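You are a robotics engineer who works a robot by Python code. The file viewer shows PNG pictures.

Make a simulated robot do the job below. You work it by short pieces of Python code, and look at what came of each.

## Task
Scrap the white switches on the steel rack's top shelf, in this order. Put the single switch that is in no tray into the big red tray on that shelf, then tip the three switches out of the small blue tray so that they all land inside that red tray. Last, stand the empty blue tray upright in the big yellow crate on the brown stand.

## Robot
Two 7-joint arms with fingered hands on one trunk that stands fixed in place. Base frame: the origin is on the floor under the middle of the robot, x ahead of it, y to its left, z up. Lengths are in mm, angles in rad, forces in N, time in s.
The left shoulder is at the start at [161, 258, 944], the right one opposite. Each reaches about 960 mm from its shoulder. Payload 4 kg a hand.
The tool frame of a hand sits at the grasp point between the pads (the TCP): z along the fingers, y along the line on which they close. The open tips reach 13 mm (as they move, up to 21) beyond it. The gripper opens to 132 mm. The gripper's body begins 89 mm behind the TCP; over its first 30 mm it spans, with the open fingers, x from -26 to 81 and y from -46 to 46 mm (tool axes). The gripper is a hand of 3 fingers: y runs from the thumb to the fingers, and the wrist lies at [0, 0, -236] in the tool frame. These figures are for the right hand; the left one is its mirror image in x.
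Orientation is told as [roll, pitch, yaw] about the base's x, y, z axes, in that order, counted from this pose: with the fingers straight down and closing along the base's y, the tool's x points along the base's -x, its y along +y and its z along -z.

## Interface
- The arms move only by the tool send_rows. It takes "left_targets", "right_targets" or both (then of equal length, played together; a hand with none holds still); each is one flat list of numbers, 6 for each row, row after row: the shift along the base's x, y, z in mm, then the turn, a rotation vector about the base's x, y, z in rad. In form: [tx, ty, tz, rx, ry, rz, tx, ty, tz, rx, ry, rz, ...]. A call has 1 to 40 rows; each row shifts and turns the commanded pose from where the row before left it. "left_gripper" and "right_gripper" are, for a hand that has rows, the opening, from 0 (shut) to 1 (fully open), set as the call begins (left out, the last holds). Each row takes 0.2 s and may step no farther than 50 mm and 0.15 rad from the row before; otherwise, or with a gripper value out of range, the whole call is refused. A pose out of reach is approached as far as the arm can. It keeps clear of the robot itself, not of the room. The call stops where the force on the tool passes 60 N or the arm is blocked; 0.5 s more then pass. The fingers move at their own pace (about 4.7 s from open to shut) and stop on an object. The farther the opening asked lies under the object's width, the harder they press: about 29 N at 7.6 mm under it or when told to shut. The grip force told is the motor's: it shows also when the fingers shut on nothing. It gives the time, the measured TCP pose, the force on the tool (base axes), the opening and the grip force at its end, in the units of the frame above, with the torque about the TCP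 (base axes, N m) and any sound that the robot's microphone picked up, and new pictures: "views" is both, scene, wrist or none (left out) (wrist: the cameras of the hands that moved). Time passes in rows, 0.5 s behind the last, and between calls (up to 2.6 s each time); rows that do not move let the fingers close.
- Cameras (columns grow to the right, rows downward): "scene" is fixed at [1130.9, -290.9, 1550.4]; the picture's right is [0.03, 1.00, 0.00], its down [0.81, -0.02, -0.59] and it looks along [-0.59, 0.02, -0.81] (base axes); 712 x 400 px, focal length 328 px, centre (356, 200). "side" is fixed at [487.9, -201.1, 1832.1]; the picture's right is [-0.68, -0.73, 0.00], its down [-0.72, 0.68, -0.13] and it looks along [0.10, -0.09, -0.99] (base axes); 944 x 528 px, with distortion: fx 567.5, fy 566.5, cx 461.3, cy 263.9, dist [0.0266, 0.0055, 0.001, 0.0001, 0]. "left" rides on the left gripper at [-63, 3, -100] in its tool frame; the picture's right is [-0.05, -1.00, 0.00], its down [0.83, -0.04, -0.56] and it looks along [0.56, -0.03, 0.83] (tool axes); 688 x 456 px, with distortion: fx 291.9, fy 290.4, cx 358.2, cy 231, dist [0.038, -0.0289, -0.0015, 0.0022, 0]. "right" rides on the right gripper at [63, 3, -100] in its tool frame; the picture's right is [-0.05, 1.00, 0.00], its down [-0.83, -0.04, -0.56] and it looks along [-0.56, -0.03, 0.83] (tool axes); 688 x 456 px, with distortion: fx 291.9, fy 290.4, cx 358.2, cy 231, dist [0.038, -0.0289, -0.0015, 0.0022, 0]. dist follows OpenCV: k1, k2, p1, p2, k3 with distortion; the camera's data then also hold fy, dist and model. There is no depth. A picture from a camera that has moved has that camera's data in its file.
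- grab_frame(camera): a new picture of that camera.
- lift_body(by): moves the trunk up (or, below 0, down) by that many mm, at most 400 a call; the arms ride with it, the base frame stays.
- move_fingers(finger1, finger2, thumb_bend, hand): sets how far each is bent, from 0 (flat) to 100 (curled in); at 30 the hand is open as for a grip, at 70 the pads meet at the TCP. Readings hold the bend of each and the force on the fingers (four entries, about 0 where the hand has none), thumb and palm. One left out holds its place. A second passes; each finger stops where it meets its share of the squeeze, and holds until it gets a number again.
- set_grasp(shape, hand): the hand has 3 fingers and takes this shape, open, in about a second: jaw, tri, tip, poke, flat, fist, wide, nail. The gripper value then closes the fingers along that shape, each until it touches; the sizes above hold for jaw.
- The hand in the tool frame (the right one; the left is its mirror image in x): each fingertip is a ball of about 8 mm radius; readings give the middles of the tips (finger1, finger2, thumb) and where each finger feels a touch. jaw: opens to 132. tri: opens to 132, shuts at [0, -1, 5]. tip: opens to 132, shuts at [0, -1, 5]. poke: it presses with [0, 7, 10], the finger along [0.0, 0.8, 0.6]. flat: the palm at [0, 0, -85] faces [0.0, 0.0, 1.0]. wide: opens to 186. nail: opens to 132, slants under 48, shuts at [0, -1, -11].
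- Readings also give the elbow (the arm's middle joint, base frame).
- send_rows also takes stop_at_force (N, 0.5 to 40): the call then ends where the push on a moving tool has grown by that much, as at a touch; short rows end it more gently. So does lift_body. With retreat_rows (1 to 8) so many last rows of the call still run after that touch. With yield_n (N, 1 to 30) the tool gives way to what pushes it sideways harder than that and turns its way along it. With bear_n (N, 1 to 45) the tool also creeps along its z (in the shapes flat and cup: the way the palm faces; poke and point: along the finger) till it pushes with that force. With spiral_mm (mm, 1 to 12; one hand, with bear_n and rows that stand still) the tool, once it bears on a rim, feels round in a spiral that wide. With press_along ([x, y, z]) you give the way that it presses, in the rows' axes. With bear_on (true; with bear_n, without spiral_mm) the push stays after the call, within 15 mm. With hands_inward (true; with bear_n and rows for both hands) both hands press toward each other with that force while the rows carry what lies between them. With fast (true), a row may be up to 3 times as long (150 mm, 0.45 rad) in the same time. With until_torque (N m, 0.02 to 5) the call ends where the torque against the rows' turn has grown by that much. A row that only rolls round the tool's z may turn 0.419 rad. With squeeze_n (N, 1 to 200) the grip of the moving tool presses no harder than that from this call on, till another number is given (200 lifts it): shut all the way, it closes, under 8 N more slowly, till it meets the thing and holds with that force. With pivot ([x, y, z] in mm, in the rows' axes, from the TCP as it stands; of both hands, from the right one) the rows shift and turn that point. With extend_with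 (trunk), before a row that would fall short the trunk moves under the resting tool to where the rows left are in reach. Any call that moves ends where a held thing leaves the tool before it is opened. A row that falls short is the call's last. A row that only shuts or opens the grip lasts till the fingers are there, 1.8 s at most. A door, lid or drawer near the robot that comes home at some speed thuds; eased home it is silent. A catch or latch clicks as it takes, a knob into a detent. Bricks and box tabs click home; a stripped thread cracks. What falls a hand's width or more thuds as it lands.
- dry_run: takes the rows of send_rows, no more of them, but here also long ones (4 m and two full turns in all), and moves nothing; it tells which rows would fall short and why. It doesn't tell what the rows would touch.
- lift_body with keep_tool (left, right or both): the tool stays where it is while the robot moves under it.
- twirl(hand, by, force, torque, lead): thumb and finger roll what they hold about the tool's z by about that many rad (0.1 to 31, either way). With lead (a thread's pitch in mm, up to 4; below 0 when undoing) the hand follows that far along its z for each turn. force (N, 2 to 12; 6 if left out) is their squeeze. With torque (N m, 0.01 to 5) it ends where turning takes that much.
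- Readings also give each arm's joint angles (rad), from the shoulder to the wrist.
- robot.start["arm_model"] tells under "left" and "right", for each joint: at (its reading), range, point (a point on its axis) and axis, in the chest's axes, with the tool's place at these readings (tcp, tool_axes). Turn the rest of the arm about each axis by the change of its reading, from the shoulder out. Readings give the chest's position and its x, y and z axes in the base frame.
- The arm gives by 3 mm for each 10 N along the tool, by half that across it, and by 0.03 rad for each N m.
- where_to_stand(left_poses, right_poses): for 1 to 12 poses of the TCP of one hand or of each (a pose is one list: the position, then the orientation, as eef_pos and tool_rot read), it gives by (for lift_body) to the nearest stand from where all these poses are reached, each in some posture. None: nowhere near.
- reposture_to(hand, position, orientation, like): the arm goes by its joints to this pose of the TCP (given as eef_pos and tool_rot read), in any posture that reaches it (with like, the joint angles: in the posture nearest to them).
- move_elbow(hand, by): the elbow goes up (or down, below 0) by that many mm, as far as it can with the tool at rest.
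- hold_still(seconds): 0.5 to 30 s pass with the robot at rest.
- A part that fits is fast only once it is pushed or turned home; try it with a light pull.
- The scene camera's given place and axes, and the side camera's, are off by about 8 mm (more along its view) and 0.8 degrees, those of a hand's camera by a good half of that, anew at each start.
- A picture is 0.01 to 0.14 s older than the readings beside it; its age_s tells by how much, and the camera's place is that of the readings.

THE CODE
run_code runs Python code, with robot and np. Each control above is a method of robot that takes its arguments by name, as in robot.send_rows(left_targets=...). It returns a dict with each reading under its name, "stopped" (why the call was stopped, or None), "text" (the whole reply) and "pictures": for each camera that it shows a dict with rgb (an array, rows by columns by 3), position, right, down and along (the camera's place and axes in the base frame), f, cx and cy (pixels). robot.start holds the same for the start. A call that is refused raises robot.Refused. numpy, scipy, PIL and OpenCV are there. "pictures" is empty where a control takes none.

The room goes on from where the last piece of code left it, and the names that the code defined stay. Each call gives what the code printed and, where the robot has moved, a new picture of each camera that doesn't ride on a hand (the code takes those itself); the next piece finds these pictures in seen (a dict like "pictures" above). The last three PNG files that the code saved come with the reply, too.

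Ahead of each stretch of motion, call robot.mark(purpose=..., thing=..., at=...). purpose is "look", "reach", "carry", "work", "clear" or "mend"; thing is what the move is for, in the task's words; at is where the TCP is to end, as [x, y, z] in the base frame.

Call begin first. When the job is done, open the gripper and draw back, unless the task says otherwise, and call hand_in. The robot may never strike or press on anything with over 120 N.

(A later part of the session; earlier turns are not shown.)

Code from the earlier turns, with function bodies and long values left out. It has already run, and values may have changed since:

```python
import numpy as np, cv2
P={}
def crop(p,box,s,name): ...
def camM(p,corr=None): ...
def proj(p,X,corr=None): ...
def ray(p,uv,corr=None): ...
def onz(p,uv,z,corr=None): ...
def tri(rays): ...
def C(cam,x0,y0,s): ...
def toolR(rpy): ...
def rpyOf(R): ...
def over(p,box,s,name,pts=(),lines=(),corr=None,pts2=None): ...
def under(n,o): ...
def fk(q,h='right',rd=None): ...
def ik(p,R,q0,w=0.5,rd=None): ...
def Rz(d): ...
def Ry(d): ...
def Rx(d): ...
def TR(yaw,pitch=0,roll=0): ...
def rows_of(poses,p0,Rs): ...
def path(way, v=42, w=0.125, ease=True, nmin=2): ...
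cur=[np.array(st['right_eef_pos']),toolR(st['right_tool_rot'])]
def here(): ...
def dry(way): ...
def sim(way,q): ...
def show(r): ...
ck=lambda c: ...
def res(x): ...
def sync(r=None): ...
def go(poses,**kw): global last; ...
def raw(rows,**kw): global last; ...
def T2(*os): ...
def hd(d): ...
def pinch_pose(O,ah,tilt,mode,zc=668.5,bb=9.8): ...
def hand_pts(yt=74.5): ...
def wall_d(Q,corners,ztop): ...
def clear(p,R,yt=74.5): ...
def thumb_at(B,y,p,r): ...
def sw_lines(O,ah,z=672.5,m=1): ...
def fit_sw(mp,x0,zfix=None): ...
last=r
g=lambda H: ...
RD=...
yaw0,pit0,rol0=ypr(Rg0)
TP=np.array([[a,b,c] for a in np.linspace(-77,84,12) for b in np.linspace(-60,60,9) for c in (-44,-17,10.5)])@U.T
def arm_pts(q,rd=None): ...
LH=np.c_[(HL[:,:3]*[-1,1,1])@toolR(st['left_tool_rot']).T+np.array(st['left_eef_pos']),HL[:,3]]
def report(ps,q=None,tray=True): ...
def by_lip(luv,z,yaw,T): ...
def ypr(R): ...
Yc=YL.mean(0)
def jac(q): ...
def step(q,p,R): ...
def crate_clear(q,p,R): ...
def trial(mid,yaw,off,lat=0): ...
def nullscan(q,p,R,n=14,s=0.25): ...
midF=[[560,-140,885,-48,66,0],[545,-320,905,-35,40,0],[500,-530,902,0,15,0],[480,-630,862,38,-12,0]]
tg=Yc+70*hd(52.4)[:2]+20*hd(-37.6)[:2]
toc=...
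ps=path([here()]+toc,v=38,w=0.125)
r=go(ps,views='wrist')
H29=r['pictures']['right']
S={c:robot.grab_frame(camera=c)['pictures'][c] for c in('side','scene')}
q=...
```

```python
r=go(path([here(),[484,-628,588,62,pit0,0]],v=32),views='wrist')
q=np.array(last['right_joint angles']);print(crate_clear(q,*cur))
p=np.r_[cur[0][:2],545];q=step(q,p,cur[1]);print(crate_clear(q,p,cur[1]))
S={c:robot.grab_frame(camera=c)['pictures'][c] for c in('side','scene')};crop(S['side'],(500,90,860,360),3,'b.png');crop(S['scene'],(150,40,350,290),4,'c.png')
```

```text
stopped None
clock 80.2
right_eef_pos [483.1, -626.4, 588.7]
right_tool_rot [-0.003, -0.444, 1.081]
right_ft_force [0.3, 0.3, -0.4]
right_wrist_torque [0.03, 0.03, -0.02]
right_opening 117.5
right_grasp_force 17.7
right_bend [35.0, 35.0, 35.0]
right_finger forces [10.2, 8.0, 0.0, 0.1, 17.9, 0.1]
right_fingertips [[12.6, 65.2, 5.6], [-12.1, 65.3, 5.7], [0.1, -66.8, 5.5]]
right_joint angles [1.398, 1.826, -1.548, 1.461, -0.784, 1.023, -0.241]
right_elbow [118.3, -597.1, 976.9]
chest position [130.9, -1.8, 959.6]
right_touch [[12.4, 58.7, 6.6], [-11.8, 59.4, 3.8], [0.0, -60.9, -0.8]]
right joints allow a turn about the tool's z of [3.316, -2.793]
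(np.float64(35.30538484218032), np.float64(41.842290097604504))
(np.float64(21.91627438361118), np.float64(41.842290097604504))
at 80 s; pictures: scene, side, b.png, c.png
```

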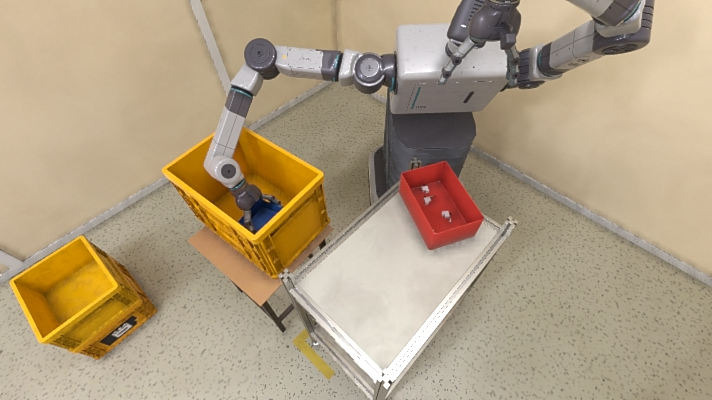

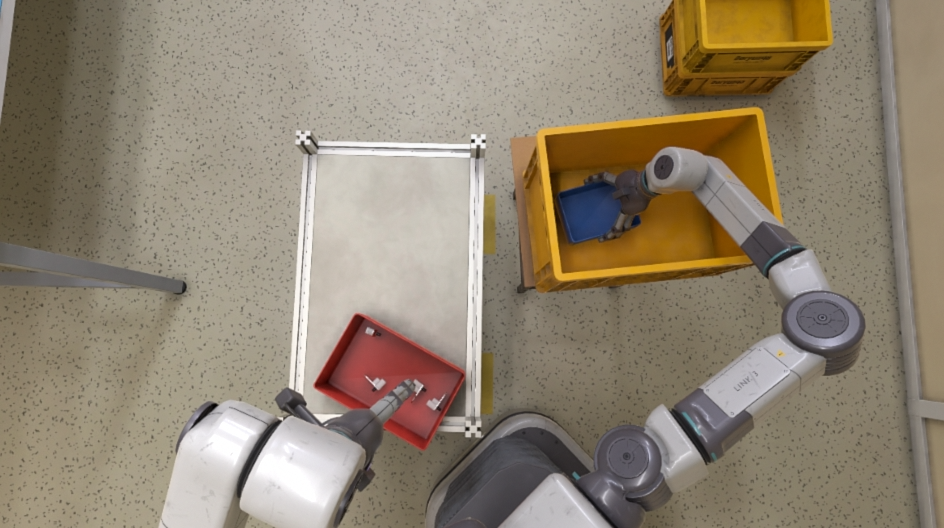

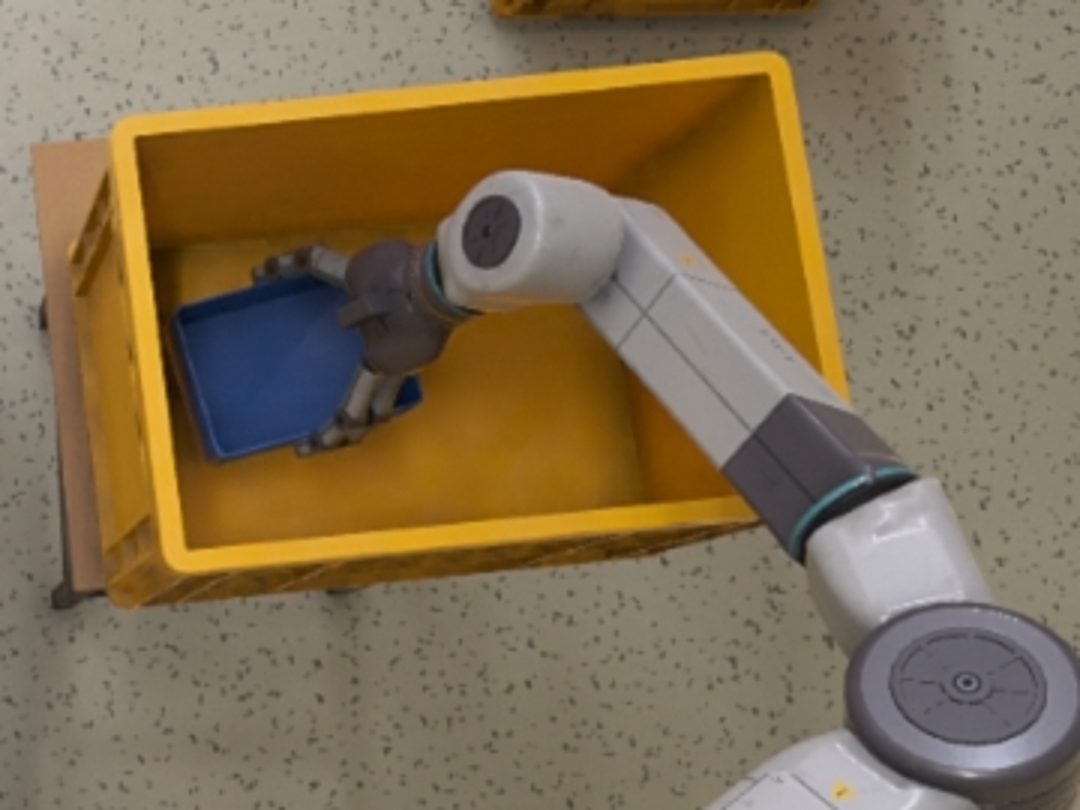

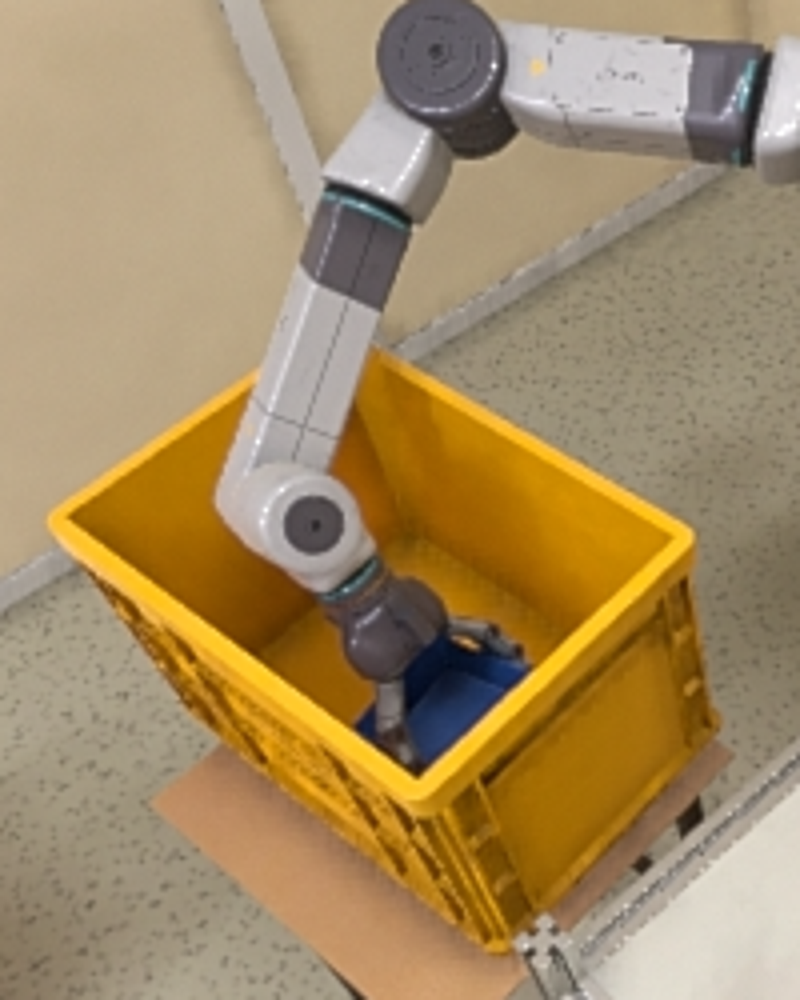

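```python
sh=hd(-37.6)*1.0
r=raw([(sh[0],sh[1],-5)]*4+[(0,0,-3)]*2+[(0,0,-2)]*12,stop_at_force=4,views='wrist')
H30=r['pictures']['right'];crop(H30,(0,0,688,456),2,'a.png');print(crate_clear(np.array(last['right_joint angles']),*cur))
```

```text
stopped stopped in row 13 (right hand): the force on the tool changed by as much as was asked; the commanded pose now lies on the row's line, as far along as the tool got
clock 83.3
right_eef_pos [485.3, -630.9, 553.6]
right_tool_rot [-0.004, -0.444, 1.081]
right_ft_force [-0.4, 0.5, 1.1]
right_wrist_torque [-0.05, -0.02, 0.0]
right_opening 117.2
right_grasp_force 18.1
right_bend [35.0, 35.0, 35.0]
right_finger forces [10.3, 7.9, 0.0, 0.1, 18.2, 0.1]
right_fingertips [[12.6, 65.2, 5.6], [-12.1, 65.3, 5.7], [-0.6, -67.2, 4.2]]
right_joint angles [1.367, 1.765, -1.592, 1.408, -0.738, 0.965, -0.295]
right_elbow [133.9, -598.5, 964.6]
chest position [130.8, -1.6, 959.6]
right_touch [[12.3, 58.9, 6.3], [-12.6, 60.0, 3.5], [0.0, -61.0, -1.2]]
right joints allow a turn about the tool's z of [3.316, -2.618]
stopped in row 13 (right hand) the force on the tool changed by as much as was asked; the commanded pose now lies on the row's line, as far along as the tool got
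(np.float64(27.780841281337914), np.float64(40.66005456279537))
at 83 s; pictures: scene, side, a.png
```

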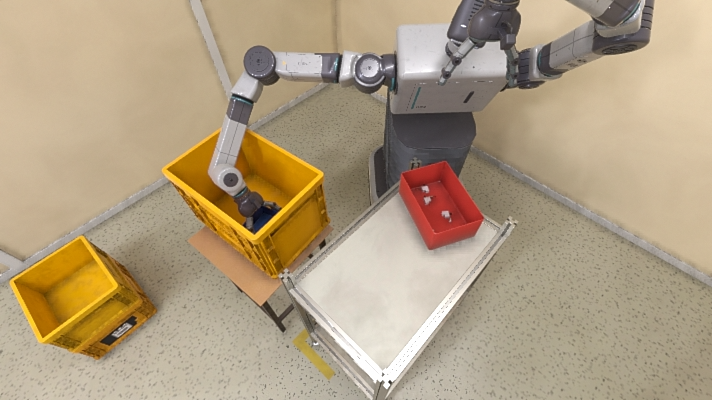

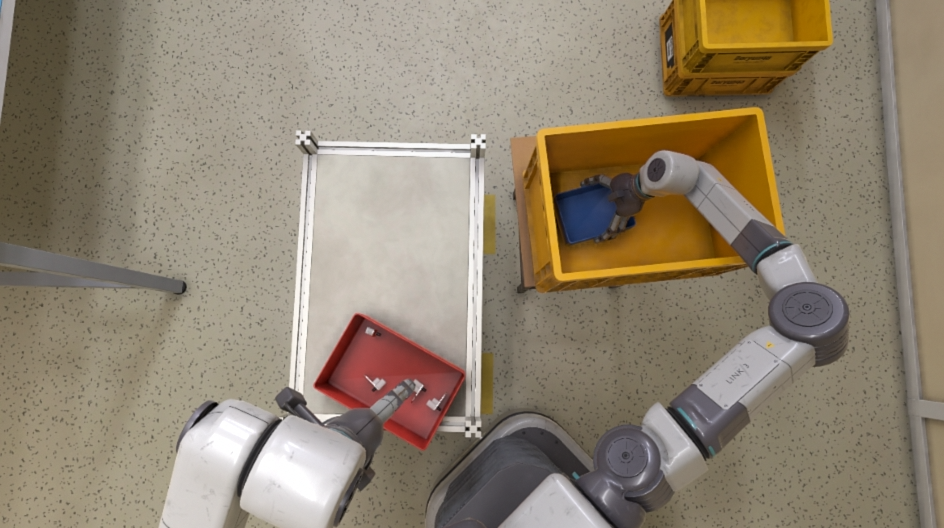

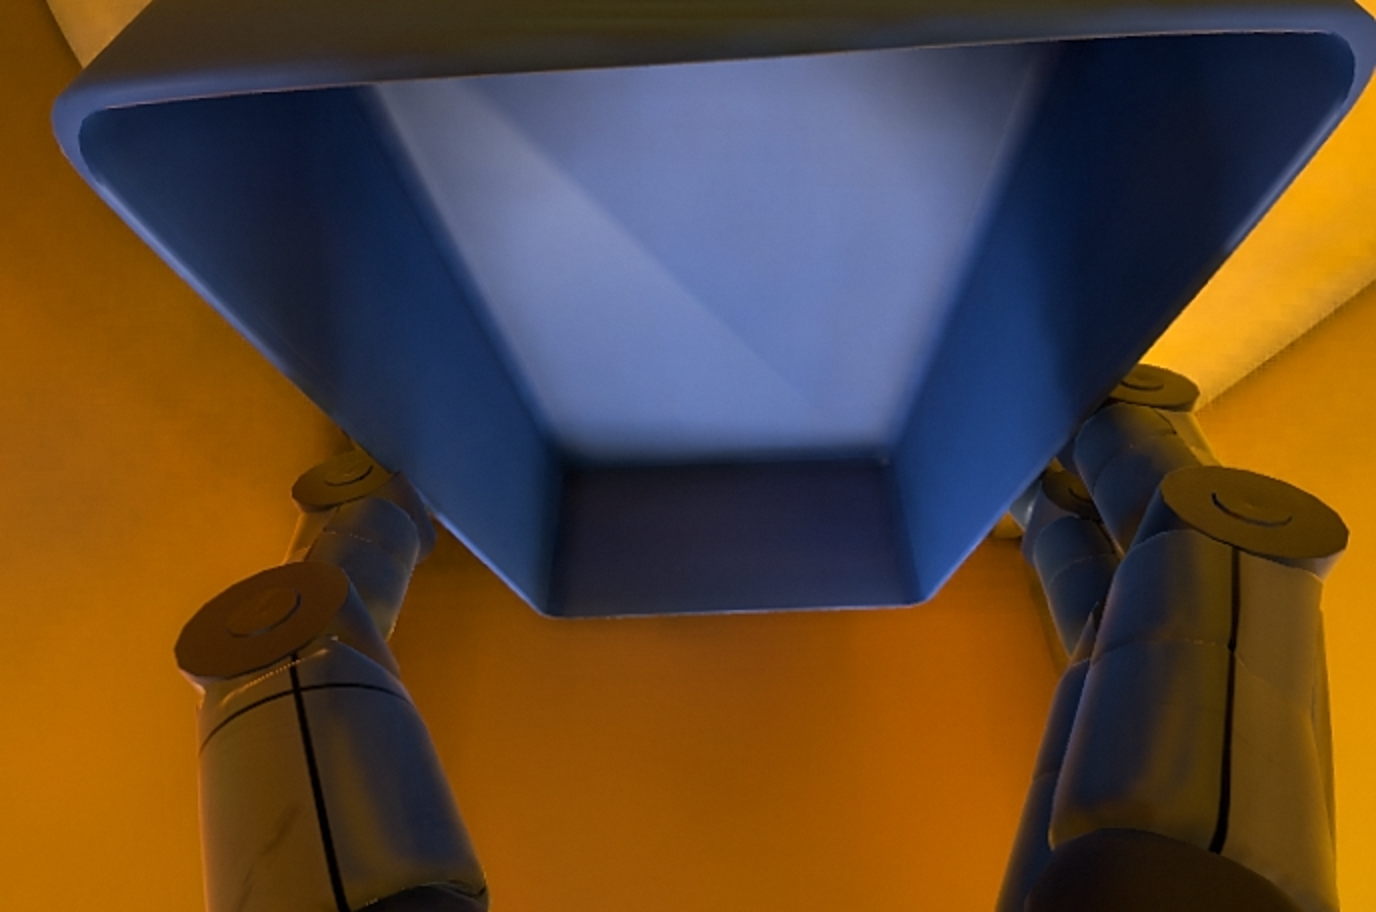

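```python
robot.mark(purpose='clear',thing='the empty blue tray in the big yellow crate',at=[475,-605,900])
r=raw([(0,0,0)],right_gripper=1.0)
if r['right_opening']>128:
    h=here()
    ps=path([h,[h[0],h[1],610,62,pit0,0],[478,-622,780,62,pit0,0],[475,-605,900,62,pit0,0]],v=38)
    d=robot.dry_run(right_targets=rows_of(ps,*cur));print(d['text'])
    if 'every row is in reach' in d['text']:
        r=go(ps,views='wrist');crop(r['pictures']['right'],(0,0,688,456),2,'a.png')
        S={c:robot.grab_frame(camera=c)['pictures'][c] for c in('side','scene')};crop(S['side'],(280,90,820,470),2,'b.png')
        crop(np.dstack([g(P['scene']),g(S['scene']),g(S['scene'])]),(0,100,560,400),2,'c.png')
```

```text
stopped None
clock 84.6
right_eef_pos [485.4, -630.8, 553.4]
right_tool_rot [-0.004, -0.444, 1.081]
right_ft_force [0.2, -0.1, -0.2]
right_wrist_torque [0.01, -0.01, 0.0]
right_opening 132.2
right_grasp_force 0.0
right_bend [29.0, 30.0, 30.0]
right_finger forces [0.0, 0.0, 0.0, 0.0, 0.1, 0.1]
right_fingertips [[12.1, 75.0, 5.9], [-12.1, 72.8, 5.0], [-0.4, -75.3, 3.9]]
right_joint angles [1.367, 1.765, -1.592, 1.408, -0.738, 0.967, -0.295]
right_elbow [133.9, -598.5, 964.6]
chest position [130.9, -1.7, 959.6]
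left_mean force [0.07, 0.23, -0.11]
right_mean force [-0.42, 0.03, 0.27]
right joints allow a turn about the tool's z of [3.316, -2.618]
every row is in reach
right fingertips at the last pose, as now bent (base frame): [[407.0, -575.0, 888.0], [418.0, -557.0, 899.0], [545.0, -637.0, 895.0]]
stopped None
clock 87.5
right_eef_pos [475.2, -603.3, 899.4]
right_tool_rot [-0.002, -0.441, 1.087]
right_ft_force [0.3, 0.2, -0.8]
right_wrist_torque [-0.02, 0.02, 0.03]
right_opening 131.9
right_grasp_force 0.1
right_bend [30.0, 30.0, 30.0]
right_finger forces [0.0, 0.0, 0.0, 0.1, 0.0, 0.0]
right_fingertips [[12.2, 74.8, 5.4], [-11.4, 74.0, 5.2], [0.2, -75.2, 3.7]]
right_joint angles [1.408, 2.012, -0.855, 1.504, -0.876, 1.644, 0.133]
right_elbow [73.6, -574.5, 1034.0]
chest position [131.0, -1.6, 958.9]
right joints allow a turn about the tool's z of [3.316, -3.142]
at 87 s; pictures: scene, side, a.png, b.png, c.png
```

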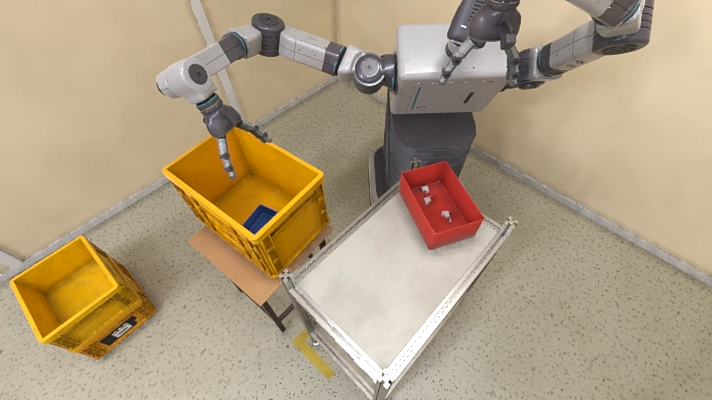

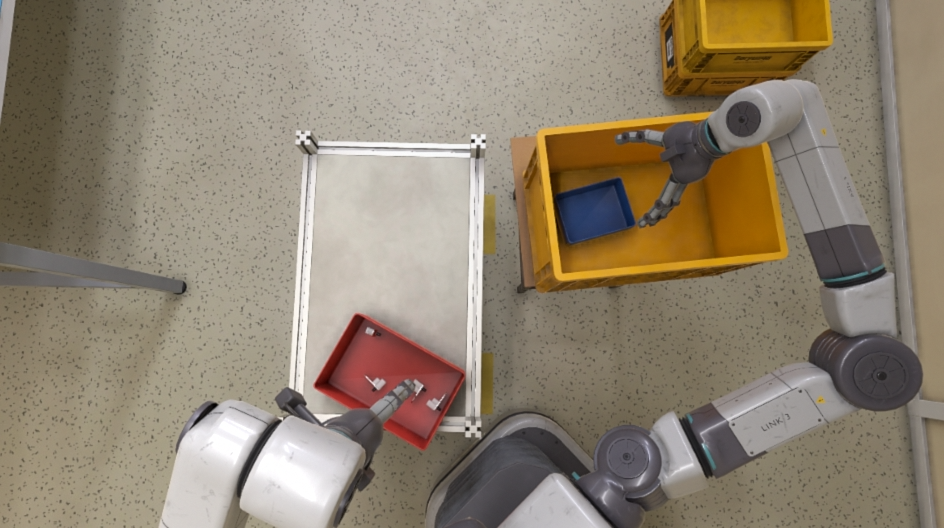

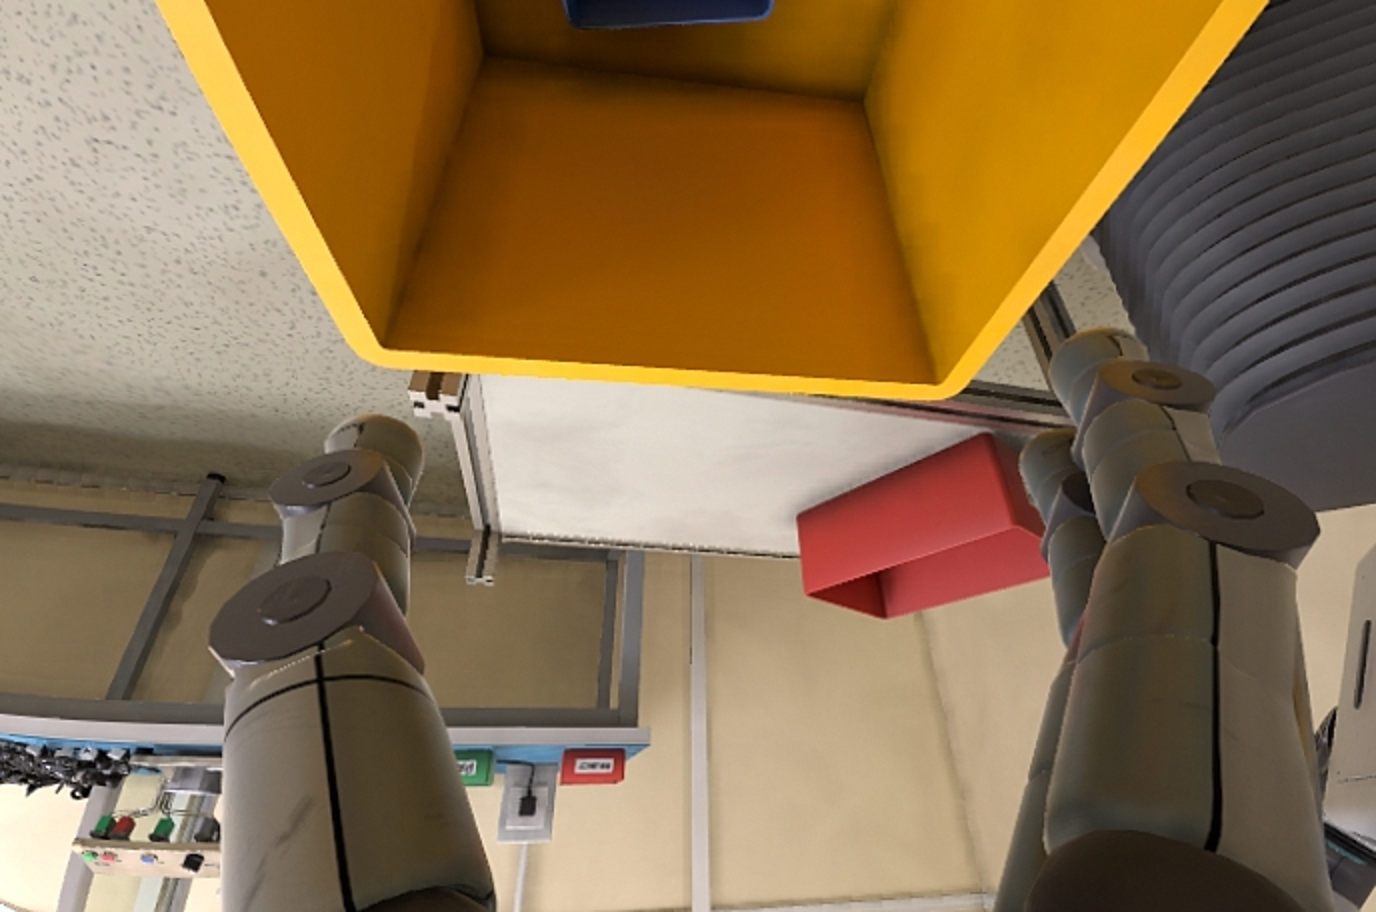

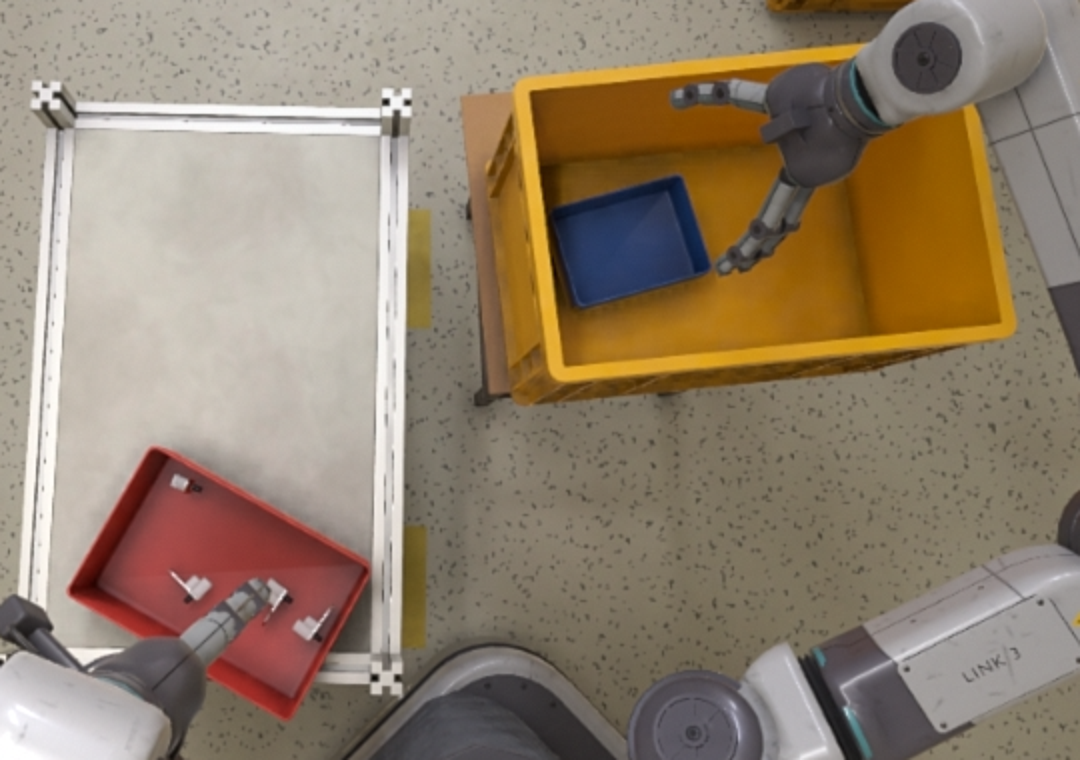

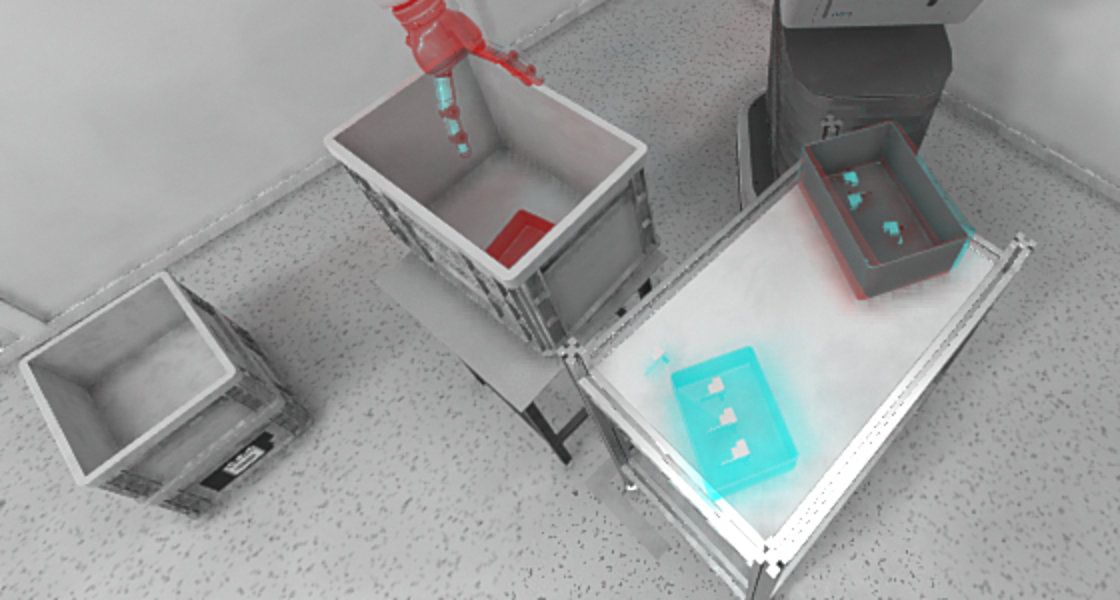

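Request:
hand_in()

```text
Handed in.
```

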